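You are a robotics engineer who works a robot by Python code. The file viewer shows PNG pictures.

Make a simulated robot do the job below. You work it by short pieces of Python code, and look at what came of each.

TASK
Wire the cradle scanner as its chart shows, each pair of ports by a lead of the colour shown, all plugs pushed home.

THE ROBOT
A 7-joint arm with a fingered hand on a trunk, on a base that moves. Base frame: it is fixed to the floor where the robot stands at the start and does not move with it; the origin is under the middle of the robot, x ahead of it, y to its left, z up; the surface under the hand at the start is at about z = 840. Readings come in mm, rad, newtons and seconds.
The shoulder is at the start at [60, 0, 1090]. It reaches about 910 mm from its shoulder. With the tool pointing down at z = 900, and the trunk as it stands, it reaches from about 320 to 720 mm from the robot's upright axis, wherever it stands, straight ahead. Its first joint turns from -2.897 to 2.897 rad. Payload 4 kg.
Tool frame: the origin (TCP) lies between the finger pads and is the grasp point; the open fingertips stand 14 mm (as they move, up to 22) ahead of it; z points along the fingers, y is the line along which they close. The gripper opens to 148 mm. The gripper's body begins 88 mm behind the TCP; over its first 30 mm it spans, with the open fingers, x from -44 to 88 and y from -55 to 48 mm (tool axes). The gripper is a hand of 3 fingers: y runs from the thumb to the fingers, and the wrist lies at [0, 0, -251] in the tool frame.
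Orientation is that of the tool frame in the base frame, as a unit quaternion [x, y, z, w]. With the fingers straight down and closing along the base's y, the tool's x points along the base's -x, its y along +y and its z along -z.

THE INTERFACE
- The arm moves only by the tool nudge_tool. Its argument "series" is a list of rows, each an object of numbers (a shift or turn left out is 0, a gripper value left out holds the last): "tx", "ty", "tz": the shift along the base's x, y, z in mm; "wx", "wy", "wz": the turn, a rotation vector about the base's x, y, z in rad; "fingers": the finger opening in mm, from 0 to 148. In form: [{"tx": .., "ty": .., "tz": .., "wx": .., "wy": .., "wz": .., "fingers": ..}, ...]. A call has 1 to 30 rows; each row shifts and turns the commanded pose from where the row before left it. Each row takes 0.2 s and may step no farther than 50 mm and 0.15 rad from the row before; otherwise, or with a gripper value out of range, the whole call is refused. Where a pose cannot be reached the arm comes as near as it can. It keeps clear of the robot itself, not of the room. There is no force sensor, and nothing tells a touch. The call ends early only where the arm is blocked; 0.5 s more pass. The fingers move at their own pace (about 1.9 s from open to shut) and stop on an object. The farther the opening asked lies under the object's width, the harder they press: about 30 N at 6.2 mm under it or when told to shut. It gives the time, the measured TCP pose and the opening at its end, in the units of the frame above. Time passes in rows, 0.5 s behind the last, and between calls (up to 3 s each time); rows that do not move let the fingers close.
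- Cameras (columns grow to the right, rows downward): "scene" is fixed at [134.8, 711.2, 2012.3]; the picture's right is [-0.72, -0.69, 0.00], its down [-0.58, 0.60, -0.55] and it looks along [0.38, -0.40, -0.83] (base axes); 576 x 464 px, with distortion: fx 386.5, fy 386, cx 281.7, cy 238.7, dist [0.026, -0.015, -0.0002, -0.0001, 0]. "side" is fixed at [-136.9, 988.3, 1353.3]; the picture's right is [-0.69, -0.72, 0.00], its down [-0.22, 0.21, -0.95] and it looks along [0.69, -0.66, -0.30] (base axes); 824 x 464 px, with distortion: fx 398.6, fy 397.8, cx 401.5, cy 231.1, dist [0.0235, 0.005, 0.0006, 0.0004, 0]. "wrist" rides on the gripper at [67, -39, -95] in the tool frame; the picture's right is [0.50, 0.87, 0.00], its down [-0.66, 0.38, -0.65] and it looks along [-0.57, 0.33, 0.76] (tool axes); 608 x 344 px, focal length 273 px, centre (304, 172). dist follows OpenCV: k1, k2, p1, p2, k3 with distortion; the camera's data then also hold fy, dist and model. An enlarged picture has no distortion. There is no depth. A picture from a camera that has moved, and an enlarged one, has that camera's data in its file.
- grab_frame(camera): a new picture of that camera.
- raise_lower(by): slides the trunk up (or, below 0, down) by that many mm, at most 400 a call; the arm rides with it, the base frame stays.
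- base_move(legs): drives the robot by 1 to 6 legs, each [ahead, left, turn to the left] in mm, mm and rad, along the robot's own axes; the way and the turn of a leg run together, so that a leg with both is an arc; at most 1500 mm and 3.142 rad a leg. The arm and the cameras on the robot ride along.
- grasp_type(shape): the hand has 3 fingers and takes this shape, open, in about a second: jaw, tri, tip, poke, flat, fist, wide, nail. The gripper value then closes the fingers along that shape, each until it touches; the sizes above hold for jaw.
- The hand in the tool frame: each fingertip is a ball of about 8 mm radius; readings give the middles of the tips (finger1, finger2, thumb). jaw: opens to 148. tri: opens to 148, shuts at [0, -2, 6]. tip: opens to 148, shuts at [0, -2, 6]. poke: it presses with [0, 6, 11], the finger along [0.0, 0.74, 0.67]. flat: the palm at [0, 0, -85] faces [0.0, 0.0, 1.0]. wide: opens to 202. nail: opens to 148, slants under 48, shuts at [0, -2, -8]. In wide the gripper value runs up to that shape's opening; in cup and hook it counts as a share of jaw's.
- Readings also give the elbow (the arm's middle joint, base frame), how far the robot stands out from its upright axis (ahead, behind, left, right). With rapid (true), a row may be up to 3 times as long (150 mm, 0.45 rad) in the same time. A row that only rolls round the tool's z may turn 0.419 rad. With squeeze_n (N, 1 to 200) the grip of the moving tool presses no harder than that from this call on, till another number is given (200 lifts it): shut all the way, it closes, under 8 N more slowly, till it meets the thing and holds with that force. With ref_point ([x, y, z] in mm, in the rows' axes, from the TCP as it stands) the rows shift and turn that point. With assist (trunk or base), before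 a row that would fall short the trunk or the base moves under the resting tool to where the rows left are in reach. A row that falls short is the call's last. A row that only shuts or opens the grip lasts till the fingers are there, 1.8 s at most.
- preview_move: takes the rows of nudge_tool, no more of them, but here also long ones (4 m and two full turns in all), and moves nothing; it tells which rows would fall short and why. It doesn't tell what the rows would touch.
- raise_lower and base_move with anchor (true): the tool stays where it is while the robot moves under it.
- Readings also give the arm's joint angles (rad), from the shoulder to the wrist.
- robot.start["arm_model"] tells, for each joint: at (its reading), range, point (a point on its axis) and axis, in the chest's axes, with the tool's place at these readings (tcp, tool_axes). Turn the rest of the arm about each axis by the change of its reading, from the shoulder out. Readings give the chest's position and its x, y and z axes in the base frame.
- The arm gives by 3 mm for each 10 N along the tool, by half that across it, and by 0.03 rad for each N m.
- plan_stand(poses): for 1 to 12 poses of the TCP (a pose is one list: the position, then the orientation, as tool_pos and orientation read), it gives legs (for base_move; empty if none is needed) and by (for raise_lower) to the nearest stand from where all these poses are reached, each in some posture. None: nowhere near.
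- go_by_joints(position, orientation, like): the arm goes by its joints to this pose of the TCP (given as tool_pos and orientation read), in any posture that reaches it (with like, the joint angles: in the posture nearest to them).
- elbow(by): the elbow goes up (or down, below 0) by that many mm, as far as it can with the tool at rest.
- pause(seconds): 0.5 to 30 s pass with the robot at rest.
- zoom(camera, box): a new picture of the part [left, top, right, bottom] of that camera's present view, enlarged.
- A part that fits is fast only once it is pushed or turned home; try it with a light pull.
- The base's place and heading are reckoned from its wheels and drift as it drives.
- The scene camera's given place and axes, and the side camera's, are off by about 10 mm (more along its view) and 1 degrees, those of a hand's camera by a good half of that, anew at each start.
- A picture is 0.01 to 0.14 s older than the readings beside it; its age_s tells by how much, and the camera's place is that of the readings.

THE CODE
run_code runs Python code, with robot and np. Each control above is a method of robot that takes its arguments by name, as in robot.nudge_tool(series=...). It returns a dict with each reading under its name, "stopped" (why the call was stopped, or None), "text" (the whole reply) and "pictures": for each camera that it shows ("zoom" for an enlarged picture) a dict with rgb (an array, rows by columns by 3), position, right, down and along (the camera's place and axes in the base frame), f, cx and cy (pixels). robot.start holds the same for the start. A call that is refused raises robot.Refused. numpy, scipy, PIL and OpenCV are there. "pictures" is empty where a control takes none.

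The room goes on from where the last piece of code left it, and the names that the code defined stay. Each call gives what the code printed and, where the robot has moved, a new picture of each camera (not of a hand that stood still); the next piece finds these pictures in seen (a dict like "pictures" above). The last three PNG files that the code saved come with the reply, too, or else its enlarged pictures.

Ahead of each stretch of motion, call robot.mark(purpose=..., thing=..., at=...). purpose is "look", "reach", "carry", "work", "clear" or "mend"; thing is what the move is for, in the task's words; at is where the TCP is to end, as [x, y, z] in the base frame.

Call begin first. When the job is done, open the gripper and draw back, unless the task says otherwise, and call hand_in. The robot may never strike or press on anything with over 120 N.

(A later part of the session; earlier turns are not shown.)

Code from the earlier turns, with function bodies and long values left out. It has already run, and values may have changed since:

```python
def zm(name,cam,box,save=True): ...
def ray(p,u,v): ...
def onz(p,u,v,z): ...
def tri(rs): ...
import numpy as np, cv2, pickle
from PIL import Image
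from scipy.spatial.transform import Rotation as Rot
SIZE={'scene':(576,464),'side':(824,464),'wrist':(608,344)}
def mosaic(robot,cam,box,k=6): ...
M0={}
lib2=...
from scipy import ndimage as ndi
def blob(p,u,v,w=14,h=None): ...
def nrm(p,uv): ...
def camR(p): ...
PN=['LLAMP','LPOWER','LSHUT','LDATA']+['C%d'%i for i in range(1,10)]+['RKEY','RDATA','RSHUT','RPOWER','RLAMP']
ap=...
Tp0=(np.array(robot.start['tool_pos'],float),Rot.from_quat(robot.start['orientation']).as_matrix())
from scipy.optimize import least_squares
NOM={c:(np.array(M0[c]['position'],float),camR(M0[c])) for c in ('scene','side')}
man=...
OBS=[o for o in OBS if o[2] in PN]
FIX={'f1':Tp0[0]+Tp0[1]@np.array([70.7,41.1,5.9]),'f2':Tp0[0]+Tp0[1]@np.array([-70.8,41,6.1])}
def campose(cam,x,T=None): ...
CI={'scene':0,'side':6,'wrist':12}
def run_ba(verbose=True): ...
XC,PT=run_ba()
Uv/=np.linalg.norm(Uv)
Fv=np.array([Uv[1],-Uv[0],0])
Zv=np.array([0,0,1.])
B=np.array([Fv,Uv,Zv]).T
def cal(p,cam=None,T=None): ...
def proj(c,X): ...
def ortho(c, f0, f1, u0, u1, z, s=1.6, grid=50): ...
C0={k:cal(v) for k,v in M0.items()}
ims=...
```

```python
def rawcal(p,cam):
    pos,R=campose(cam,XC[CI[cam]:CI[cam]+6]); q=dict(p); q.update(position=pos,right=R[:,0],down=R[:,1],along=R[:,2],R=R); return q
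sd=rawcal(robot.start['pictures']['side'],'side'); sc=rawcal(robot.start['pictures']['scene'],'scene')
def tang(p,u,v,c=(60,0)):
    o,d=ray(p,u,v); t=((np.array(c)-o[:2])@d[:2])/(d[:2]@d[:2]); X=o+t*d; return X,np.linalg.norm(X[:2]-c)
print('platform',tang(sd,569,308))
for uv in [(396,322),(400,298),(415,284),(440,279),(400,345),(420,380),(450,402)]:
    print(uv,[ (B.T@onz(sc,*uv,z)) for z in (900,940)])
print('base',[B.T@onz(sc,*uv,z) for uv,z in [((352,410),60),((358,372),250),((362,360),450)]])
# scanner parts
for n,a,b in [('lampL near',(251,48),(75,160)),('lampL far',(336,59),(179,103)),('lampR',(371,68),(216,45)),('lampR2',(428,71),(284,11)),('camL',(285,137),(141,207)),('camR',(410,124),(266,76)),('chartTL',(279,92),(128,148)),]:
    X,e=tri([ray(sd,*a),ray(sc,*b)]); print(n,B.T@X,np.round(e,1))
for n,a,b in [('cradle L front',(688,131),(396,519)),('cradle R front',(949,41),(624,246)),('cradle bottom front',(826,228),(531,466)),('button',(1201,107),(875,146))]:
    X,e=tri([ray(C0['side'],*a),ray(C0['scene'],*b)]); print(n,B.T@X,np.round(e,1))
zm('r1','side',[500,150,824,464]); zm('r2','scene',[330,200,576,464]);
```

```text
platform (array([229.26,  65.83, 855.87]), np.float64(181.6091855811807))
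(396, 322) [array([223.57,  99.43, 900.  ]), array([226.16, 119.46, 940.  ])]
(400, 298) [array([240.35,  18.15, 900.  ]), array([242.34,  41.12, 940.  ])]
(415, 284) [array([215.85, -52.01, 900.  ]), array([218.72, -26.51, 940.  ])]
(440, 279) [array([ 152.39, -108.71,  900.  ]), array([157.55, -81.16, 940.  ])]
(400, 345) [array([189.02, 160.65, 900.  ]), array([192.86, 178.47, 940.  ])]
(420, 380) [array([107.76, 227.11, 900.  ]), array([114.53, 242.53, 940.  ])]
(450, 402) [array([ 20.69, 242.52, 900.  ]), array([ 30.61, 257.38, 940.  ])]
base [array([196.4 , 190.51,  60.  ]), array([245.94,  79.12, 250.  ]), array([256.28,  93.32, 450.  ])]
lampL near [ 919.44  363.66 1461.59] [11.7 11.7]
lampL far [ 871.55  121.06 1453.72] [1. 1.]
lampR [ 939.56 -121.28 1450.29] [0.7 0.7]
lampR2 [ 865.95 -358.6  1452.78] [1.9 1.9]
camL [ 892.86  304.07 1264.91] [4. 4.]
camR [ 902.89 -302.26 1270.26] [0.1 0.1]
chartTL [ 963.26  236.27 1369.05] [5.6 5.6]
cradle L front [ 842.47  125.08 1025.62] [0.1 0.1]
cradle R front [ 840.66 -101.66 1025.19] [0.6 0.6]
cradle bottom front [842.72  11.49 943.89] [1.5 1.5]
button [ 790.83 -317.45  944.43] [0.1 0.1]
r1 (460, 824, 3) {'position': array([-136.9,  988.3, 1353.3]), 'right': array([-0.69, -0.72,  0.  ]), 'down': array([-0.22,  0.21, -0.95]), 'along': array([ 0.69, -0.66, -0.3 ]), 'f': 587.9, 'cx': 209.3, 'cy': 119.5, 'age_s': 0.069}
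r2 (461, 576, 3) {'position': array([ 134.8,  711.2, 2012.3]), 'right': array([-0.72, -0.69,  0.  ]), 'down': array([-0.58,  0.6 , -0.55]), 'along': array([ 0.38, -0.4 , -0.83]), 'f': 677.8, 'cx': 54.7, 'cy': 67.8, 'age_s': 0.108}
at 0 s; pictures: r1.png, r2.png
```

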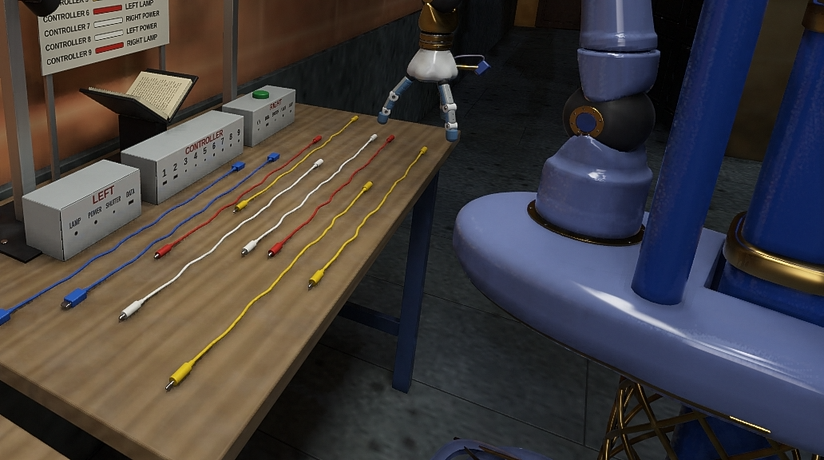

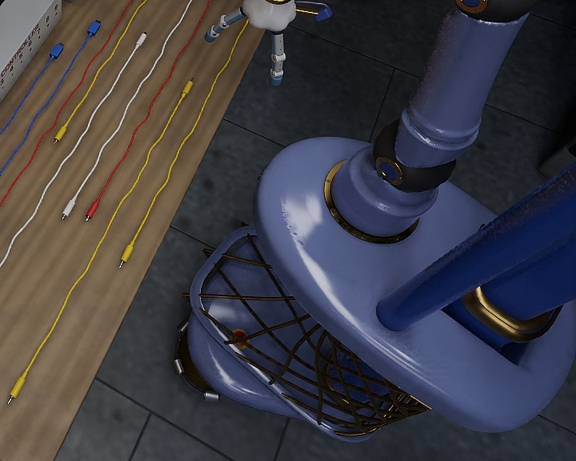

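```python
lib3=r'''
AM=robot.start['arm_model']
Q0=np.array(AM['at']); QL=np.array(AM['range']); AP=np.array(AM['point']); AA=np.array(AM['axis']); AA=AA/np.linalg.norm(AA,axis=1)[:,None]
def fk(q,chest,J=False):
    R=np.eye(3);t=np.zeros(3);ax=[];pt=[]
    for i in range(7):
        ax.append(R@AA[i]);pt.append(R@AP[i]+t+chest)
        Ri=Rot.from_rotvec(AA[i]*(q[i]-Q0[i])).as_matrix()
        t=R@(AP[i]-Ri@AP[i])+t; R=R@Ri
    p=R@np.array(AM['tcp'])+t+chest; Rt=R@np.array(AM['tool_axes']).T
    if J: return p,Rt,np.array([np.r_[np.cross(a,p-c),a] for a,c in zip(ax,pt)]).T,np.array(pt)
    return p,Rt
def ik(p,R,q,chest,it=100,k=0.2):
    q=np.array(q,float); W=np.array([.004]*3+[1]*3)
    for _ in range(it):
        pp,RR,J,_p=fk(q,chest,True)
        e=np.r_[p-pp,Rot.from_matrix(R@RR.T).as_rotvec()]*W; J=J*W[:,None]
        Ji=J.T@np.linalg.inv(J@J.T+1e-4*np.eye(6))
        g=np.zeros(7); g[2]=-k*q[2]
        dq=Ji@e+(np.eye(7)-np.linalg.pinv(J)@J)@g
        dq*=min(1,.3/max(np.abs(dq).max(),1e-9)); q=np.clip(q+dq,QL[:,0],QL[:,1])
        if np.abs(dq).max()<1e-4: break
    pp,RR=fk(q,chest)
    return q,np.linalg.norm(p-pp)+100*np.linalg.norm(Rot.from_matrix(R@RR.T).as_rotvec())
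TOPD=np.array([np.cos(np.pi/6),.5,0]); TZ=np.array([0,0,1.]); TL=np.cross(TOPD,TZ)   # finger1 rides on top; TL = to the plug's left
def handR(a,th):
    a=np.array(a,float); a[2]=0; a/=np.linalg.norm(a); w=np.array([0,0,1.]); s,c=np.sin(np.radians(th)),np.cos(np.radians(th))
    z=a*s-w*c; top=a*c+w*s
    return np.array([top,z,np.cross(top,z)]).T@np.array([TOPD,TZ,TL])
def pinch(r): return -TOPD*r/2+TZ*6
def fu(f,u,z): return B@np.array([f,u,z],float)
def hd(deg): return Fv*np.cos(np.radians(deg))+Uv*np.sin(np.radians(deg))
'''
open('lib3.py','w').write(lib3); exec(lib3)
R=handR([1,0,0],60); print(R@TOPD,R@TZ,R@TL,R@np.array([67,-39,-95]))
chest=np.array([42,112,1089.2])
qn=[0,0.3,0,1.9,0,-0.5,1.0]
def test(n,f,u,z,deg,th,r):
    R=handR(hd(deg),th); p=fu(f,u,z)-R@pinch(r)
    q0=np.array(qn); q0[4]=0; q=q0
    for d in np.linspace(0,1,6):
        Rd=handR(hd(deg*d),th); pd=(1-d)*fu(700,80,900)+d*p
        q,e=ik(pd,Rd,q,chest)
    print(n,q,'err %.1f'%e)
    return q
for n in ('LLAMP','LDATA','C2','C9','RDATA','RLAMP'): test(n,722,(B.T@PT[n])[1],880,0,60,16)
for n,f,u,deg,th in [('B1L',711,571,90,65),('B1R',710,-58,-75,65),('B2L',658,478,90,65),('B2R',670,-152,-90,65),('R1L',630,307,90,60),('R1R',633,-322,-90,60),('Y1L',606,93,90,60),('Y1R',610,-532,-90,60),('W1L',573,457,90,60),('W2R',518,-410,-90,60),('Y2L',443,519,90,60),('Y2R',433,-110,-90,60),('Y3L',388,243,90,60),('Y3R',388,-387,-90,60)]:
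    test(n,f,u,848,deg,th,18)
```

```text
[0.5  0.   0.87] [ 0.87  0.   -0.5 ] [0. 1. 0.] [-63.01  67.27  80.86]
LLAMP [-0.92  0.9  -0.    1.69  1.06 -0.68  0.49] err 0.0
LDATA [-0.66  0.78 -0.    1.99  0.57 -0.72  0.82] err 0.0
C2 [-0.32  0.73  0.    2.12  0.11 -0.76  1.01] err 0.0
C9 [ 0.28  0.81  0.    1.91 -0.73 -0.7   1.37] err 0.0
RDATA [ 0.52  0.96  0.    1.53 -1.25 -0.68  1.77] err 0.0
RLAMP [ 0.68  1.26 -0.    0.89 -1.77 -0.78  2.31] err 0.0
B1L [-0.65  1.47 -0.    0.61 -1.8  -1.02  2.27] err 0.0
B1R [-0.38  1.1   0.    1.43  1.74 -1.15  0.38] err 0.0
B2L [-0.53  1.16  0.    1.29 -1.65 -1.05  1.82] err 0.0
B2R [-0.22  1.13 -0.    1.36  1.84 -1.22  0.35] err 0.0
R1L [-0.24  1.    0.    1.58 -1.86 -1.13  1.67] err 0.0
R1R [ 0.12  1.08 -0.    1.4   1.66 -0.95  0.26] err 0.0
Y1L [ 0.17  1.04 -0.    1.49 -2.19 -1.36  1.62] err 0.0
Y1R [ 0.45  1.35  0.    0.8   1.75 -0.75 -0.22] err 0.0
W1L [-0.57  0.95  0.    1.72 -1.54 -0.96  1.6 ] err 0.0
W2R [ 0.38  0.96 -0.    1.69  1.29 -0.83  0.5 ] err 0.0
Y2L [-0.83  0.83  0.    2.08 -1.11 -0.93  1.29] err 0.0
Y2R [-0.31  0.77 -0.    2.34  1.67 -1.05  1.01] err 0.0
Y3L [-0.01  0.76  0.    2.46 -1.75 -1.03  0.96] err 0.0
Y3R [ 0.53  0.81 -0.    2.14  0.9  -0.92  0.88] err 0.0
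at 0 s; pictures: none, as the robot has not moved
```

```python
lib4=r'''
from scipy.spatial import ConvexHull
DIM={'y':dict(R=6.,L=30.,rp=1.75,Lp=14.),'r':dict(R=6.,L=30.,rp=2.75,Lp=9.5),'w':dict(R=6.,L=30.,rp=2.75,Lp=9.5),'b':dict(W=18.,H=11.,L=30.,wp=12.,hp=4.5,Lp=9.5)}
_t=np.linspace(0,2*np.pi,40,endpoint=False)
def _ring(s,r): return np.c_[np.full_like(_t,s),r*np.cos(_t),r*np.sin(_t)]
_g=np.array([(x,y,z) for x in(-1,-.41,0,.41,1) for y in(-1,-.41,0,.41,1) for z in(-1,-.41,0,.41,1) if max(abs(x),abs(y),abs(z))==1]); _g=_g/np.linalg.norm(_g,axis=1)[:,None]
def _rbox(c,h,r): return np.array(c)+np.vstack([np.array([sx,sy,sz])*(np.array(h)-r)+r*_g[(_g[:,0]*sx>=0)&(_g[:,1]*sy>=0)&(_g[:,2]*sz>=0)] for sx in(-1,1) for sy in(-1,1) for sz in(-1,1)])
def parts(k,d=None):
    d=d or DIM[k]; L=d['L']
    rel=np.vstack([_ring(-L,3.8),_ring(-L-9,2.8)])
    if k=='b': return [_rbox([-L/2,0,0],[L/2,d['W']/2,d['H']/2],1.5),_rbox([d['Lp']/2-.5,0,0],[d['Lp']/2+.5,d['wp']/2,d['hp']/2],1.),rel]
    R=d['R'];rp=d['rp']
    return [np.vstack([_ring(0,R),_ring(-L+1,R),_ring(-L+.3,R-.3),_ring(-L,R-1)]),np.vstack([_ring(0,rp)]+[_ring(d['Lp']-rp+rp*np.sin(a),rp*np.cos(a)) for a in (0,.4,.8,1.2,1.5)]),rel]
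def plugR(x):   # x: f,u,z of the middle of the body's front, yaw, pitch(up +), roll in degrees, in the table's axes
    return B@Rot.from_euler('ZYX',[x[3],-x[4],x[5]],degrees=True).as_matrix()
def place(x,P): return P@plugR(x).T+B@x[:3]
def lin(k,rgb):
    r,g,b=[rgb[...,i] for i in range(3)]
    return {'b':b-.5*g-.5*r-np.maximum(g-r,0)*.3,'y':.25*r+.75*g-1.6*b+.0,'r':r-1.25*g,'w':b*1.3-.3*r}[k]
def hull_samples(c,X,step=4.):
    uv=proj(c,X); h=ConvexHull(uv).vertices; out=[]; acc=0
    cen=uv[h].mean(0)
    for i,j in zip(h,np.roll(h,-1)):
        e=uv[j]-uv[i]; l=np.linalg.norm(e)
        if l<1e-6: continue
        n=np.array([e[1],-e[0]])/l
        if n@(uv[i]-cen)<0: n=-n
        while acc<l: out.append((i,j,acc/l,n,uv[i]+e*acc/l)); acc+=step
        acc-=l
    return out,uv[h]
def inpoly(poly,p,m=0): return cv2.pointPolygonTest(poly.astype(np.float32),(float(p[0]),float(p[1])),True)>-m
def fitplug(k,views,x0,sig,ranges=(3,2,1.2,.8,.6),free=(),usepin=False,thr=3.,info=False):
    x0=np.array(x0,float); sig=np.array(sig,float); d=dict(DIM[k]); x=np.r_[x0,[d[a] for a in free]]
    for rg in ranges:
        d.update(zip(free,x[6:])); Ps=parts(k,d); meas=[]
        for c in views:
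            sc=c['f']/((B@x[:3]-c['position'])@c['along'])   # px per mm
            Xs=[place(x,P) for P in Ps]; hs=[hull_samples(c,X,max(2.,sc*.7)) for X in Xs]
            K=max(int(rg*sc),2); sg=max(.8,sc*.1); pad=int(3*sg)+1; ts=np.arange(-K-pad,K+pad+.01,.5)
            for pi in ((0,1) if usepin else (0,)):
                S=[s for s in hs[pi][0] if not any(inpoly(hs[o][1],s[4],.5*sc) for o in range(3) if o!=pi) and not any(inpoly(m,s[4],.6*sc) for m in c.get('masks',()))
                   and 3<s[4][0]<c['rgb'].shape[1]-3 and 3<s[4][1]<c['rgb'].shape[0]-3]
                if not S: continue
                P=np.array([s[4] for s in S]); N=np.array([s[3] for s in S])
                G=(P[:,None]+N[:,None]*ts[None,:,None]-.5).astype(np.float32)
                pr=cv2.remap(c['rgb'],G[...,0],G[...,1],cv2.INTER_LINEAR,borderMode=cv2.BORDER_REPLICATE).astype(float)
                if pi==0 and (k!='w' or c.get('table')): g=-ndi.gaussian_filter1d(lin(k,pr),sg*2,axis=1,order=1)*2
                else: g=np.linalg.norm(ndi.gaussian_filter1d(pr,sg*2,axis=1,order=1),axis=2)*2/1.7
                g=g*sg; gw=g*np.exp(-.5*(ts/(K*.8))**2)*(np.abs(ts)<=K)
                for s,a,b in zip(S,g,gw):
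                    m=int(np.argmax(b))
                    while 0<m<len(a)-1 and (a[m+1]>a[m] or a[m-1]>a[m]): m+=1 if a[m+1]>a[m] else -1
                    if a[m]<thr or abs(ts[m])>K or m in(0,len(a)-1): continue
                    o=ts[m]+.25*(a[m-1]-a[m+1])/(a[m-1]-2*a[m]+a[m+1]-1e-9)
                    meas.append((c,pi,s[0],s[1],s[2],s[3],s[4]+s[3]*o,max(.7,sc*.15)/c.get('wt',1)))
        groups=[]
        for c in views:
            for pi in (0,1):
                m=[a for a in meas if a[0] is c and a[1]==pi]
                if m: groups.append((c,pi)+tuple(np.array([a[i] for a in m]) for i in range(2,8)))
        def res(x):
            dd=dict(d); dd.update(zip(free,x[6:])); Pp=parts(k,dd) if free else Ps; r=[]
            for c,pi,I,J,T,N,Q,s in groups:
                uv=proj(c,place(x,Pp[pi])); e=(((uv[I]*(1-T[:,None])+uv[J]*T[:,None])-Q)*N).sum(1)/s
                w=max(1.,rg*1.5); r.append(np.sign(e)*w*np.sqrt(np.log1p((e/w)**2))*.5)
            return np.concatenate(r+[(x[:6]-x0)/sig])
        so=least_squares(res,x,x_scale=1.,diff_step=None,max_nfev=30); x=so.x
    sd=np.sqrt(np.diag(np.linalg.pinv(so.jac.T@so.jac)))
    for c in views: c['edges']=np.array([a[6] for a in meas if a[0] is c]).reshape(-1,2)
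    return x,sd,[len(c['edges']) for c in views],float(np.sqrt(np.mean(so.fun**2)))
def overlay(c,k,x,half=30,size=400,extra=(),cen=None,edges=True,rot=False,gain=1.):
    cen=place(x,np.array([[-12.,0,0]]))[0] if cen is None else cen
    sc=c['f']/((cen-c['position'])@c['along']); u=proj(c,cen); s=size/(2*half*sc)*(-1 if rot else 1)
    M=np.array([[s,0,size/2-s*(u[0]-.5)-.5],[0,s,size/2-s*(u[1]-.5)-.5]])
    im=cv2.warpAffine(c['rgb'],M,(size,size),flags=cv2.INTER_CUBIC)
    if gain!=1: im=np.clip(im*gain,0,255).astype(np.uint8)
    T=lambda uv:np.round((((uv-u)*s+size/2)-.5)*16).astype(np.int32)
    if x is not None:
        for P in parts(k):
            uv=proj(c,place(x,P)); cv2.polylines(im,[T(uv[ConvexHull(uv).vertices])],True,(0,255,0),1,cv2.LINE_AA,4)
        if edges:
            for e in c.get('edges',()): cv2.circle(im,tuple(int(a) for a in T(e)),16,(255,0,255),-1,cv2.LINE_AA,4)
    for X,col in extra:
        uv=T(proj(c,np.atleast_2d(X)))
        if len(uv)==1: cv2.circle(im,tuple(int(a) for a in uv[0]),32,col,-1,cv2.LINE_AA,4)
        else: cv2.polylines(im,[uv],False,col,1,cv2.LINE_AA,4)
    return im
def save(name,rows):
    rows=[np.hstack(r) for r in rows]; w=max(r.shape[1] for r in rows)
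    Image.fromarray(np.vstack([np.pad(r,((0,0),(0,w-r.shape[1]),(0,0))) for r in rows])).save(name+'.png')
'''
open('lib4.py','w').write(lib4); exec(lib4)
for c in C0.values(): c['table']=True
rows=[]
for k,x0,vs,free in [('y',[433,-131,845,-90,0,0],('scene','side','wrist'),('R','L')),('w',[567,-195,845,-90,0,0],('scene','side','wrist'),('R','L')),('b',[669,-173,845,-90,0,0],('scene','side','wrist'),('W','H','L')),('b',[711,594,845,90,0,0],('scene','side'),('W','H','L'))]:
    V=[C0[v] for v in vs]
    r=fitplug(k,V,x0,[5,5,5,5,2,.5],free=free); print(k,r)
    rows.append([overlay(c,k,r[0],size=330) for c in V])
save('o',[rows[0]+rows[1],rows[2]+rows[3]])
```

```text
y (array([ 432.11, -129.98,  845.66,  -91.16,    0.62,    0.  ,    5.48,   27.7 ]), array([0.22, 0.25, 0.34, 0.8 , 1.2 , 0.5 , 0.05, 0.39]), [51, 42, 90], 0.3644292163053722)
w (array([ 566.47, -194.7 ,  845.43,  -90.85,    0.33,    0.01,    5.25,   29.58]), array([0.3 , 0.22, 0.28, 1.1 , 0.98, 0.5 , 0.05, 0.47]), [47, 39, 91], 0.2669409487511636)
b (array([ 668.95, -172.53,  844.56,  -89.09,    0.19,   -0.06,   17.48,   11.33,   29.18]), array([0.25, 0.2 , 0.19, 0.78, 0.62, 0.49, 0.29, 0.24, 0.26]), [55, 49, 93], 0.12386467579667022)
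b (array([710.69, 593.56, 844.49,  89.8 ,  -0.31,   0.01,  17.68,  11.22,  29.43]), array([0.21, 0.17, 0.23, 0.67, 0.71, 0.49, 0.22, 0.25, 0.22]), [83, 106], 0.10079117157625231)
at 0 s; pictures: o.png
```

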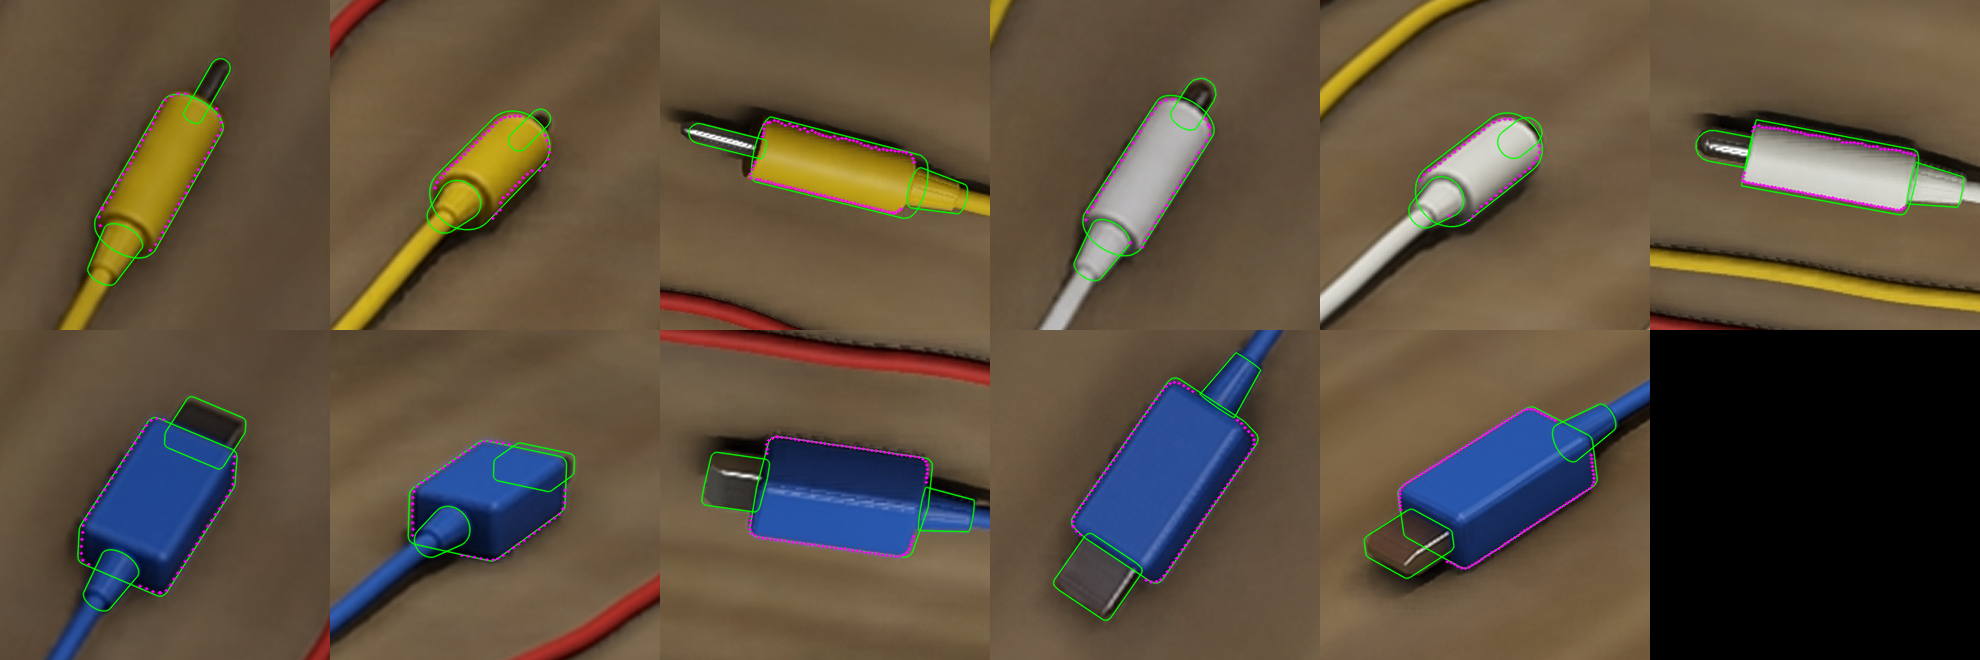

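```python
DIM['b'].update(W=18.,H=11.6); 
for k in 'yrw': DIM[k]['R']=5.8
robot.mark(purpose='reach',thing='blue lead, left plug',at=list(fu(711,571,860)))
r=robot.base_move(legs=[[41,112,0]])
print(r['text'])
```

```text
clock: 1.4
tool_pos: [418.6, 20.8, 987.6]
orientation: [0.0, 1.0, 0.0, 0.0]
width: 148.0
shape: jaw
fingertips: [[70.7, 41.1, 5.9], [-70.8, 41.0, 6.1], [0.2, -82.4, 6.2]]
joint angles: [0.272, 0.075, -0.009, 2.21, 0.0, 0.857, -1.85]
elbow: [160.4, 94.7, 1421.0]
trunk travel left (down, up): [-525.0, 65.0]
robot x, y, heading: [41.4, 111.4, -0.0]
stands out: [460.0, 329.0, 332.0, 305.0]
chest position: [40.3, 113.0, 1089.5]
chest axes: [[1.0, 0.0005, -0.0001], [-0.0005, 1.0, -0.0005], [0.0001, 0.0005, 1.0]]
at 1 s; pictures: scene, wrist, side
```

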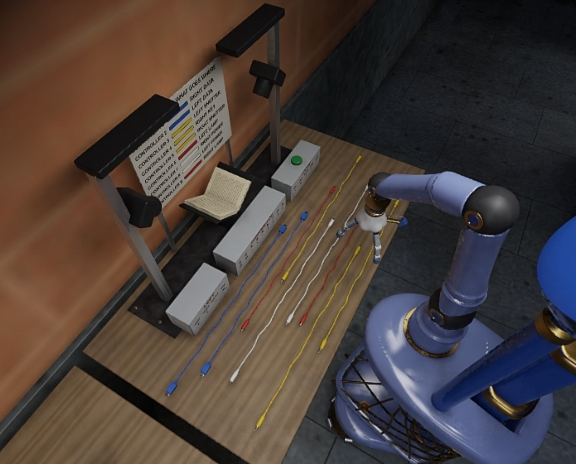

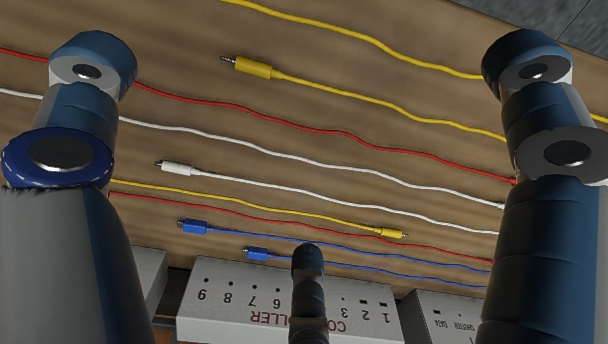

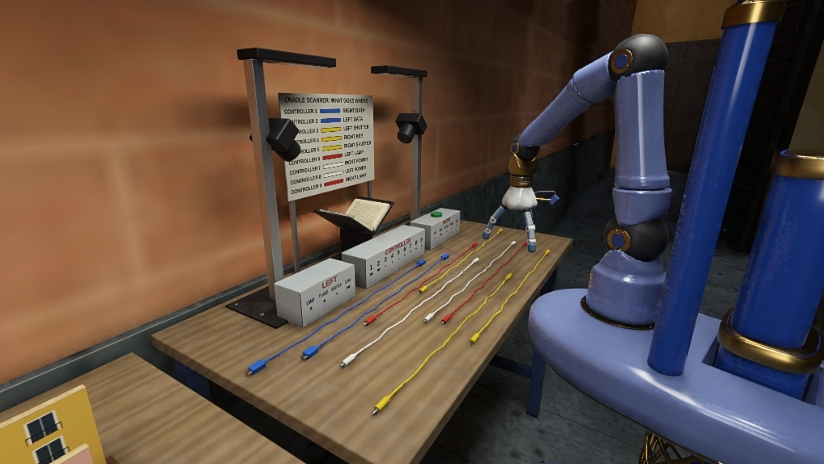

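```python
lib5=r'''
def Tof(r): return (np.array(r['tool_pos'],float),Rot.from_quat(r['orientation']).as_matrix())
RAW={}
def look(cam,X,T,k=6):
    """enlarged, calibrated picture of the place X"""
    W,H=SIZE[cam]; pos,R=campose(cam,XC[CI[cam]:CI[cam]+6],T); p=robot.start['pictures'][cam]
    q=R.T@(np.asarray(X)-pos); xy=q[:2]/q[2]
    if 'dist' in p: r2=xy@xy; xy=xy*(1+p['dist'][0]*r2+p['dist'][1]*r2*r2)
    u=xy[0]*p['f']+p['cx']; v=xy[1]*p['f']+p['cy']; tw,th=W/k,H/k
    x=float(np.clip(u-tw/2,0,W-tw)); y=float(np.clip(v-th/2,0,H-th))
    z=dict(robot.zoom(camera=cam,box=[x,y,x+tw,y+th])['pictures']['zoom']); z['cam']=cam; z['T']=T
    c=cal(z); c['raw']=z; c['cam']=cam
    return c
def port_poly(n):
    if n in('LDATA','RDATA','C1','C2'): o=np.array([(-6.9,-3.1),(6.9,-3.1),(6.9,3.1),(-6.9,3.1),(-6.9,-3.1)])
    else:
        r=2.6 if n in('LSHUT','RSHUT','RKEY','C3','C4','C5') else 3.6; t=np.linspace(0,2*np.pi,33); o=np.c_[r*np.cos(t),r*np.sin(t)]
    return PT[n]+o[:,:1]*Uv+o[:,1:]*Zv
def find_port(c,n,tol=6.):
    if (PT[n]-c['position'])@c['along']<30 : return None
    uv=proj(c,PT[n]); pl=proj(c,port_poly(n)); A=cv2.contourArea(pl.astype(np.float32))
    sc=c['f']/((PT[n]-c['position'])@c['along']); w=int(np.ptp(pl[:,0])/2+tol*sc); h=int(np.ptp(pl[:,1])/2+tol*sc); H,W=c['rgb'].shape[:2]
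    if not(np.ptp(pl[:,0])<uv[0]<W-np.ptp(pl[:,0]) and np.ptp(pl[:,1])<uv[1]<H-np.ptp(pl[:,1])): return None
    x0,y0=max(int(uv[0])-w,0),max(int(uv[1])-h,0); s=c['rgb'][y0:int(uv[1])+h+1,x0:int(uv[0])+w+1].astype(float).mean(2)
    bg=np.percentile(s,70); lab,m=ndi.label(s<bg*.58); best=None
    for i in range(1,m+1):
        k=lab==i; a=k.sum()
        if not .6*A<a<1.4*A or k[0].any() or k[-1].any() or k[:,0].any() or k[:,-1].any(): continue
        cy,cx=ndi.center_of_mass(k); mk=np.zeros(k.shape,np.uint8)
        cv2.fillPoly(mk,[np.round((pl-uv+[cx,cy])*16).astype(np.int32)],1,cv2.LINE_8,4)
        iou=(k&(mk>0)).sum()/(k|(mk>0)).sum()
        if iou<(.8 if A>300 else .6): continue
        d2=ndi.binary_dilation(k,iterations=2); ring=ndi.binary_dilation(k,iterations=5)&~ndi.binary_dilation(k,iterations=3)
        b=np.median(s[ring]); lo=np.median(s[k])
        if np.percentile(s[ring],5)<.8*b: continue
        wg=np.clip((b-s)/(b-lo),0,1)*d2; wg[wg<.15]=0; cy,cx=ndi.center_of_mass(wg)
        if best is None or iou>best[1]: best=(np.array([cx+x0+.5,cy+y0+.5]),iou,wg.sum()/A)
    return best
VIEWS=[Tp0]
def obs_ports(T,k=3,names=None,tol=6.):
    pos,R=campose('wrist',XC[12:18],T); todo=[]
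    for n in (names or PN):
        q=R.T@(PT[n]-pos)
        if q[2]>30 and abs(q[0]/q[2])<1.08 and abs(q[1]/q[2])<.61: todo.append(n)
    got={}
    while todo:
        grp=[n for n in todo if np.linalg.norm(proj(dict(position=pos,R=R,f=273.3,cx=0,cy=0),PT[n])-proj(dict(position=pos,R=R,f=273.3,cx=0,cy=0),PT[todo[0]]))<344/k*.7]
        uvs=np.array([PT[n] for n in (grp[0],grp[-1])]); c=look('wrist',uvs.mean(0),T,k)
        for n in grp:
            todo.remove(n); b=find_port(c,n,tol)
            if b: got[n]=(nrm(c,b[0]),.35/c['f'],(b[0]-proj(c,PT[n]))/c['f']*((PT[n]-c['position'])@c['along']))
    if got:
        VIEWS.append(T)
        for n,(xy,s,e) in got.items(): OBS.append(('wrist',T,n,xy,s))
    print('ports seen',{n:np.round(g[2],1).tolist() for n,g in got.items()})
    return got
'''
open('lib5.py','w').write(lib5); exec(lib5)
T1=Tof(r); p=seen['wrist']; print(T1[1].T@(p['position']-T1[0]))
g=obs_ports(T1)
chest=np.array(r['chest position'])
TH=65
Rg=handR(hd(90),TH); P1=fu(711,594-24-30,839+8+75)-Rg@pinch(22)
qg=test('pre',711,594-24-30,839+8+75,90,TH,22)
qs=np.array(r['joint angles'])
for s in np.linspace(0,1,11):
    pp,RR,J,pts=fk(qs+(qg-qs)*s,chest,True)
    tips=np.array(r['fingertips'])@RR.T+pp
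    print(round(s,1),B.T@pp,'wrist',B.T@pts[5],'tips maxf',(tips@B)[:,0].max().round(),'minz',tips[:,2].min().round())
```

```text
[ 68.2 -38.6 -94.9]
ports seen {'LDATA': [-0.7, 0.9], 'C1': [-0.8, 0.8], 'C2': [-0.8, 0.8], 'C6': [-0.7, 0.8], 'C7': [-0.7, 0.7], 'C8': [-0.7, 0.7], 'C9': [-0.6, 0.7]}
pre [-0.6   1.23 -0.    0.86 -1.81 -1.06  2.25] err 0.0
0.0 [410.57 -76.77 987.66] wrist [ 410.74  -76.63 1238.36] tips maxf 489.0 minz 981.0
0.1 [ 499.38 -116.08  991.3 ] wrist [ 461.89  -67.82 1234.44] tips maxf 581.0 minz 966.0
0.2 [ 599.65 -125.23 1003.53] wrist [ 512.09  -50.65 1226.29] tips maxf 678.0 minz 964.0
0.3 [ 700.33  -99.29 1020.16] wrist [ 559.72  -25.26 1214.07] tips maxf 768.0 minz 978.0
0.4 [ 789.15  -38.5  1036.34] wrist [ 603.25    7.9  1198.02] tips maxf 844.0 minz 998.0
0.5 [ 854.84   51.57 1047.24] wrist [ 641.24   48.1  1178.44] tips maxf 900.0 minz 988.0
0.6 [ 889.17  160.9  1048.79] wrist [ 672.38   94.31 1155.64] tips maxf 935.0 minz 976.0
0.7 [ 888.41  276.7  1038.28] wrist [ 695.62  145.3  1130.02] tips maxf 945.0 minz 959.0
0.8 [ 853.89  385.59 1014.76] wrist [ 710.13  199.64 1101.98] tips maxf 924.0 minz 939.0
0.9 [791.6  475.84 979.24] wrist [ 715.36  255.76 1071.98] tips maxf 869.0 minz 917.0
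1.0 [711.   539.21 934.51] wrist [ 711.07  312.02 1040.5 ] tips maxf 782.0 minz 895.0
at 1 s; pictures: 079_zoom.png, 080_zoom.png, 081_zoom.png
```

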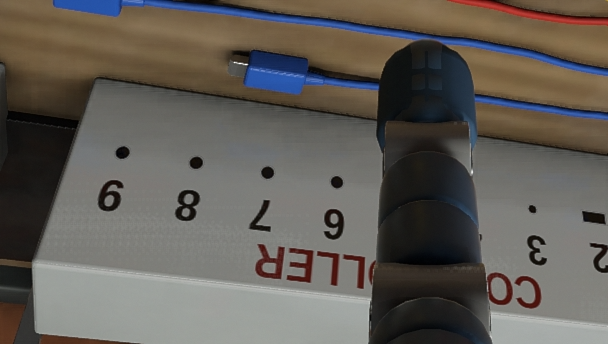

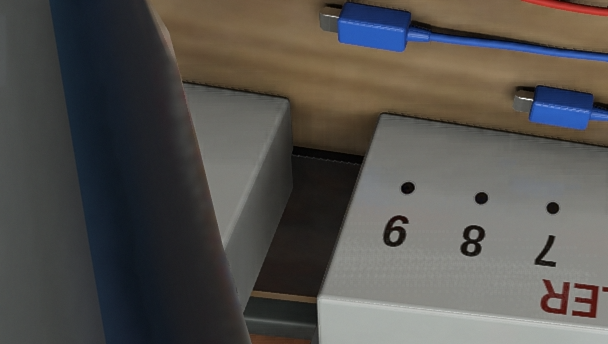

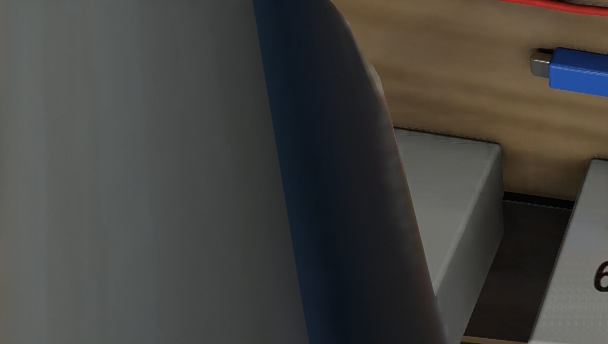

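```python
for (f,u,z,deg) in [(620,330,960,45),(600,300,960,35),(620,260,960,25),(590,380,960,55)]:
    qg=test('mid',f,u,z,deg,TH,22); mx=0;mz=1e9; path=[]
    for s in np.linspace(0,1,11):
        pp,RR,J,pts=fk(qs+(qg-qs)*s,chest,True)
        tips=np.array(r['fingertips'])@RR.T+pp
        mx=max(mx,(tips@B)[:,0].max()); mz=min(mz,tips[:,2].min()); path.append((B.T@pp).round().astype(int).tolist())
    print('  maxf',round(mx),'minz',round(mz),path[::2])
```

```text
mid [-0.48  0.5   0.    2.27 -0.69 -0.83  1.3 ] err 0.0
  maxf 697 minz 890 [[411, -77, 988], [491, -72, 964], [573, -24, 953], [634, 70, 952], [654, 196, 958], [619, 329, 973]]
mid [-0.51  0.44  0.    2.42 -0.4  -0.87  1.17] err 0.0
  maxf 659 minz 884 [[411, -77, 988], [484, -59, 960], [554, -7, 945], [605, 78, 943], [623, 186, 953], [599, 300, 973]]
mid [-0.5   0.44  0.    2.43 -0.21 -0.86  1.11] err 0.0
  maxf 663 minz 883 [[411, -77, 988], [484, -56, 959], [552, -7, 944], [603, 68, 943], [627, 160, 952], [619, 260, 973]]
mid [-0.54  0.51  0.    2.24 -0.82 -0.85  1.35] err 0.0
  maxf 704 minz 892 [[411, -77, 988], [495, -72, 965], [581, -15, 956], [641, 95, 955], [647, 237, 960], [590, 379, 973]]
at 1 s; pictures: none, as the robot has not moved
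```

```python
f,u,z,deg=610,310,970,38
qg=test('mid',f,u,z,deg,TH,22)
Rg=handR(hd(deg),TH); P1=fu(f,u,z)-Rg@pinch(22)
r=robot.go_by_joints(position=list(P1),orientation=list(Rot.from_matrix(Rg).as_quat()),like=list(qg))
print(r['text']); T=Tof(r); print('asked',P1,'err',T[0]-P1,Rot.from_matrix(T[1]@Rg.T).as_rotvec()*1000)
CMD=[P1.copy(),Rg.copy()]
g=obs_ports(T)
```

```text
mid [-0.5   0.43  0.    2.37 -0.5  -0.82  1.23] err 0.0
clock: 4.7
tool_pos: [519.5, 443.1, 981.4]
orientation: [0.639, 0.55, 0.528, -0.101]
width: 148.0
shape: jaw
fingertips: [[70.7, 41.1, 5.9], [-70.8, 41.0, 6.1], [0.2, -82.4, 6.2]]
joint angles: [-0.473, 0.433, 0.038, 2.365, -0.482, -0.815, 1.204]
elbow: [254.8, 194.5, 1379.1]
trunk travel left (down, up): [-525.0, 65.0]
robot x, y, heading: [41.2, 110.9, -0.0]
stands out: [541.0, 328.0, 380.0, 305.0]
chest position: [41.4, 111.8, 1090.4]
chest axes: [[1.0, 0.0005, 0.0], [-0.0005, 1.0, -0.0001], [0.0, 0.0001, 1.0]]
asked [520.06 443.49 982.51] err [-0.56 -0.39 -1.11] [ 1.69  0.88 -0.48]
ports seen {'LLAMP': [2.1, -4.2], 'LPOWER': [2.0, -4.3], 'LSHUT': [1.9, -4.5], 'LDATA': [1.8, -4.8]}
at 5 s; pictures: scene, wrist, side, 083_zoom.png, 084_zoom.png, 085_zoom.png
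```

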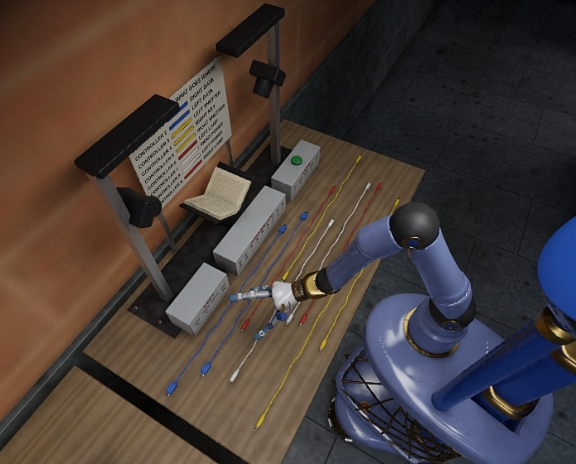

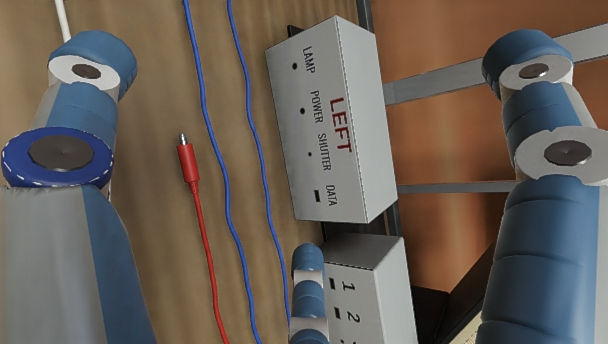

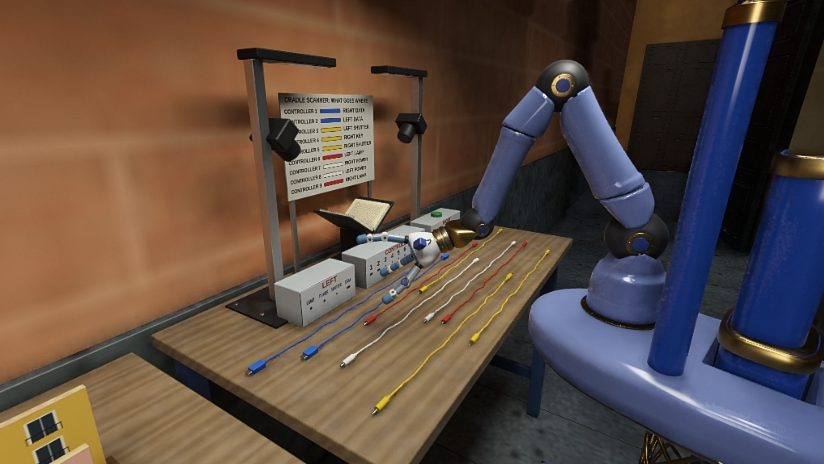

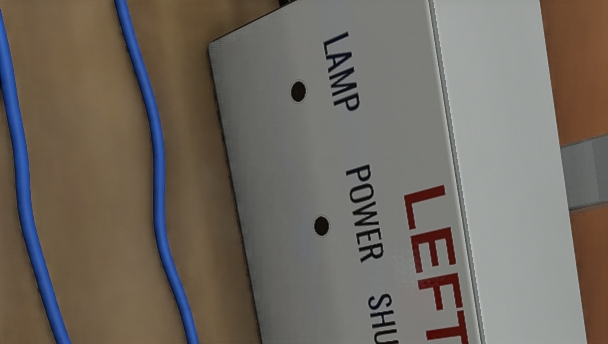

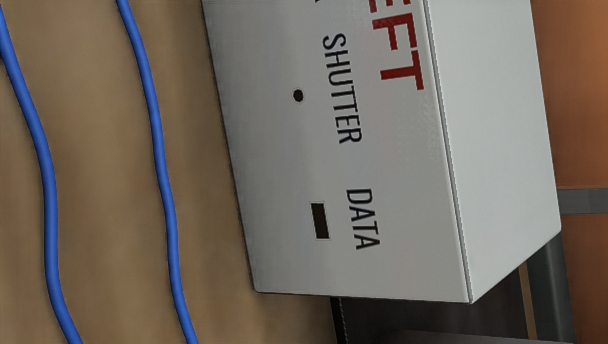

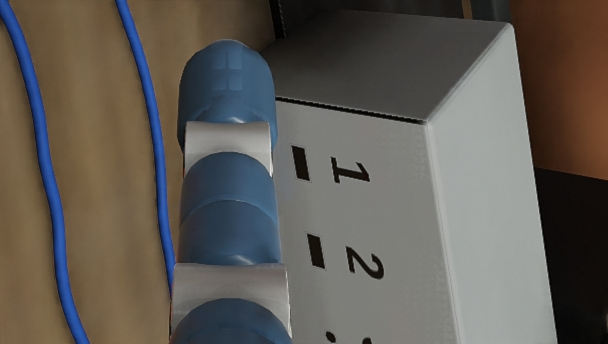

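```python
T2=VIEWS[-1]; p=seen['wrist']; print(T2[1].T@(p['position']-T2[0]), np.degrees(Rot.from_matrix(NOM['wrist'][1].T@T2[1].T@camR(p)).as_rotvec()))
cen=T2[0]+T2[1]@np.array([0,0,-25.])
H2={'side':mosaic(robot,'side',[350,215,450,315]),'scene':mosaic(robot,'scene',[222,278,300,345])}
for k,v in H2.items(): Image.fromarray(v['rgb']).save('h2_'+k+'.png'); print(k,v['rgb'].shape)
a=M0['side']['rgb'][0:330,1640:2040]; b=M0['scene']['rgb'][380:710,1270:1670]
Image.fromarray(cv2.resize(np.hstack([a,b]),None,fx=2,fy=2,interpolation=cv2.INTER_CUBIC)).save('h0.png')
```

```text
[ 69.47 -38.96 -96.22] [-0.05  0.15 -0.23]
side (594, 824, 3)
scene (461, 576, 3)
at 5 s; pictures: h2_side.png, h2_scene.png, h0.png
```

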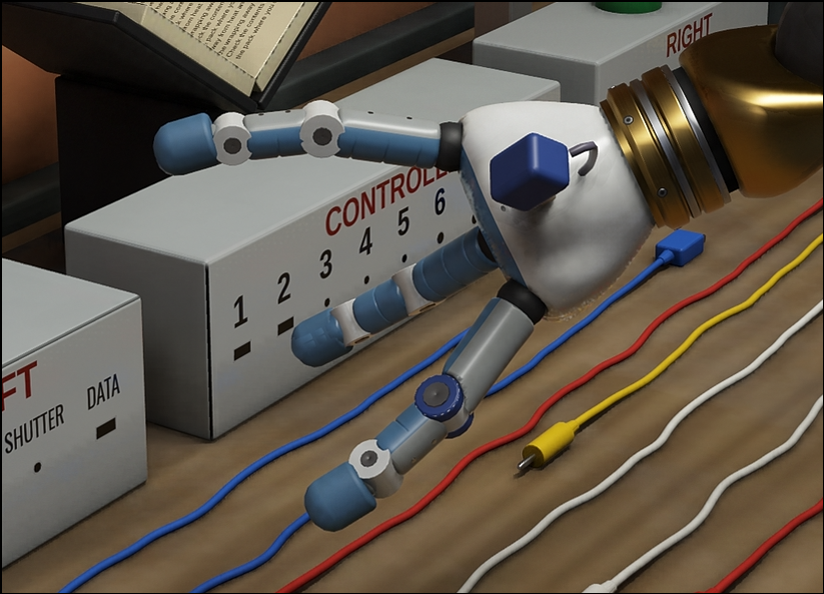

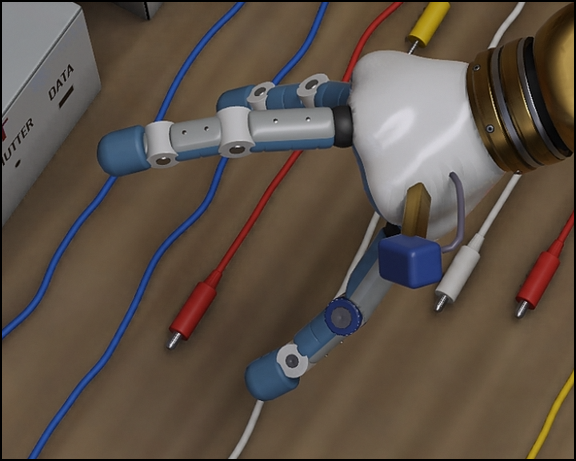

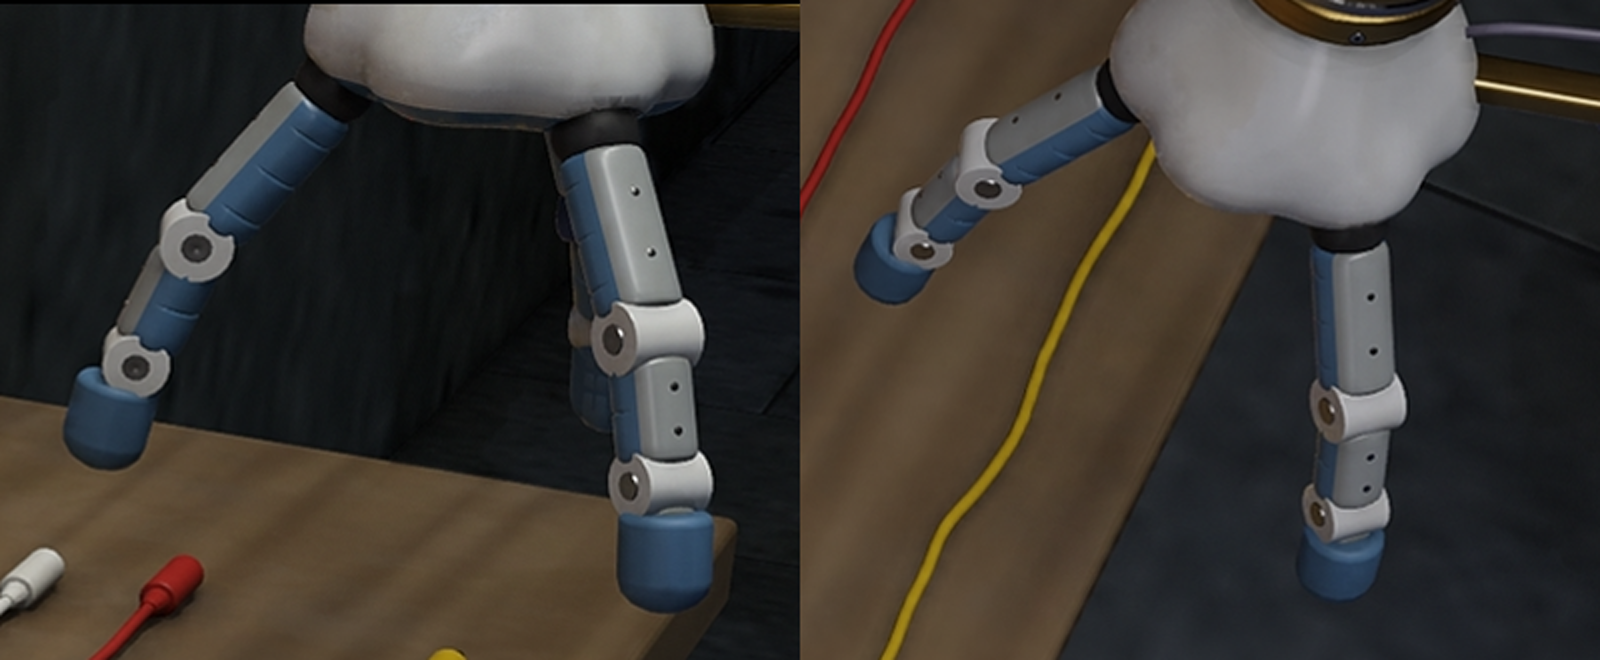

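```python
AZ={'f1':30,'f2':150,'th':-90}
HOBS=[]
def addh(cam,T,p,fing,j,s,uv,sg=1.): HOBS.append((cam,T,(fing,j,s),nrm(p,uv),sg/p['f']))
for fing,j,s,uv in [('f2','p',-1,(197,248)),('f2','d',-1,(136,367)),('f1','p',1,(614,340)),('f1','d',1,(628,487))]: addh('side',Tp0,M0['side'],fing,j,s,(uv[0]/2+1640,uv[1]/2))
for fing,j,s,uv in [('f2','p',-1,(988,188)),('f2','d',-1,(922,250)),('f1','p',1,(1326,411)),('f1','d',1,(1317,512))]: addh('scene',Tp0,M0['scene'],fing,j,s,((uv[0]-800)/2+1270,uv[1]/2+380))
for fing,j,s,uv in [('f1','p',-1,(322,137)),('f1','d',-1,(232,146)),('th','p',1,(437,394)),('th','d',1,(369,458))]: addh('side',T2,H2['side'],fing,j,s,uv)
for fing,j,s,uv in [('f1','p',-1,(237,150)),('f1','d',-1,(163,159)),('th','p',1,(342,317)),('th','d',1,(292,361)),('f2','p',-1,(311,85)),('f2','d',-1,(260,93))]: addh('scene',T2,H2['scene'],fing,j,s,uv)
for fing,j,s,uv in [('th','d',1,(347,282)),('th','p',1,(244,607)),('f1','d',-1,(2133,280)),('f1','p',-1,(2269,606))]: addh('wrist',Tp0,M0['wrist'],fing,j,s,uv,4.)
OBS=[o for o in OBS if o[2] not in FIX]
lib6=r'''
def pinpos(h,fing,j,s):
    r,z,l=h[:3] if j=='d' else h[3:6]
    if fing=='th' and j=='p': l=h[6]
    if fing=='th': r=r+(.5 if j=='d' else .3)
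    a=np.radians(AZ[fing]); return np.array([r*np.cos(a)-s*l*np.sin(a),r*np.sin(a)+s*l*np.cos(a),z])
def run_ba(verbose=True):
    global XC,PT,HP,VC
    names=sorted({o[2] for o in OBS}); nv=len(VIEWS); o0=25+6*nv; idx={n:o0+3*i for i,n in enumerate(names)}
    vi=lambda T:[i for i,V in enumerate(VIEWS) if V is T][0]
    x0=np.zeros(o0+3*len(names)); x0[:18]=XC; x0[18:25]=[82,-12,9,70,-42,10,11]
    for n in names: x0[idx[n]:idx[n]+3]=PT[n]
    G={}
    for cam,T,n,xy,s in OBS: G.setdefault((cam,vi(T) if T is not None else -1),[]).append((idx[n],xy,s))
    G={k:(np.array([a[0] for a in v]),np.array([a[1] for a in v]),np.array([a[2] for a in v])) for k,v in G.items()}
    HH=[(cam,vi(T),n,xy,s) for cam,T,n,xy,s in HOBS]
    grps=[[idx[n]+2 for n in names if c(n)] for c in (lambda n:n.endswith('_b'),lambda n:n.endswith('_t'),lambda n:n[0]=='p')]
    def res(x,split=False):
        P=lambda n:x[idx[n]:idx[n]+3]
        Ts=[(V[0]+x[25+6*i:28+6*i],Rot.from_rotvec(x[28+6*i:31+6*i]).as_matrix()@V[1]) for i,V in enumerate(VIEWS)]
        r=[]; cp={}
        for (cam,v),(I,XY,S) in G.items():
            p,R=cp[cam,v]=campose(cam,x[CI[cam]:CI[cam]+6],Ts[v]); q=(x[I[:,None]+np.arange(3)]-p)@R; r+=list(((q[:,:2]/q[:,2:]-XY)/S[:,None]).ravel())
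        no=len(r)
        for cam,v,n,xy,s in HH:
            p,R=cp[cam,v if cam=='wrist' else -1]; q=R.T@(Ts[v][0]+Ts[v][1]@pinpos(x[18:25],*n)-p); r+=list((q[:2]/q[2]-xy)/s)
        nh=len(r)
        for c,(a,b) in {'scene':(10,.017),'side':(10,.017),'wrist':(4,.009)}.items():
            r+=list(x[CI[c]:CI[c]+3]/a)+list(x[CI[c]+3:CI[c]+6]/b)
        r.append((x[18]-81.8)/.5)
        for i in range(nv): r+=list(x[25+6*i:31+6*i]/(np.array([2,2,.6,.002,.002,.004]) if i==0 else np.array([.6,.6,.6,.002,.002,.002])))
        z=np.array([P(n)[2] for n in PN]); r+=list((z-z.mean())/0.05)
        for n in names:
            if n.endswith('_b'): r+=list((P(n)[:2]-P(n[:-1]+'t')[:2])/0.5)
        for g in grps: r+=list((x[g]-x[g].mean())/0.5)
        return (np.array(r),no,nh) if split else np.array(r)
    s=least_squares(res,x0,x_scale='jac'); r,no,nh=res(s.x,True); x=s.x
    sd=np.sqrt(np.diag(np.linalg.inv(s.jac.T@s.jac)))
    print('rms',np.sqrt(np.mean(r[:no]**2)),'hand',np.sqrt(np.mean(r[no:nh]**2)),'max',np.abs(r).max())
    for c in CI: print(c,x[CI[c]:CI[c]+3],np.degrees(x[CI[c]+3:CI[c]+6]),'sd',sd[CI[c]:CI[c]+3],np.degrees(sd[CI[c]+3:CI[c]+6]))
    print('hand',x[18:25],sd[18:25])
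    if verbose:
        for i in range(nv): print('view',i,x[25+6*i:28+6*i],x[28+6*i:31+6*i]*1000)
    XC=x[:18].copy(); PT={n:x[idx[n]:idx[n]+3].copy() for n in names}; HP=x[18:25]; VC=x[25:o0].reshape(-1,6)
    for n in ('LLAMP','C1','C9','RLAMP','Lft_b','Cfr_b'): print(n,B.T@PT[n],sd[idx[n]:idx[n]+3])
'''
open('lib6.py','w').write(lib6); exec(lib6)
run_ba()
```

```text
rms 0.3749567117818063 hand 0.5540363302177604 max 5.874998806848595
scene [-9.18  3.2   8.94] [ 0.84 -0.07  0.65] sd [2.26 2.16 2.68] [0.08 0.1  0.1 ]
side [-2.36  9.45 -1.89] [-0.14 -0.2  -0.16] sd [2.06 2.81 1.33] [0.05 0.1  0.08]
wrist [-4.02 -0.75  4.14] [ 0.22 -0.06 -0.11] sd [0.32 0.25 1.16] [0.09 0.08 0.08]
hand [ 78.86 -13.36   7.99  66.81 -45.57   8.9    8.94] [0.24 1.26 0.27 0.23 1.2  0.3  0.4 ]
view 0 [ 0.14 -2.65  0.53] [ 0.09 -0.92 -0.28]
view 1 [-0.17 -0.3   0.13] [-0.45 -0.33 -0.12]
view 2 [ 0.2   0.49 -0.68] [-0.7   0.3   0.41]
LLAMP [750.02 399.16 877.18] [1.2  1.26 1.23]
C1 [750.8  157.52 877.18] [1.17 0.77 1.23]
C9 [ 751.78 -132.25  877.18] [1.34 0.69 1.23]
RLAMP [ 752.73 -416.85  877.18] [1.7  1.26 1.23]
Lft_b [751.21 428.11 838.76] [1.36 1.4  1.41]
Cfr_b [ 753.25 -156.65  838.43] [1.48 0.87 1.39]
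at 5 s; pictures: none, as the robot has not moved
```

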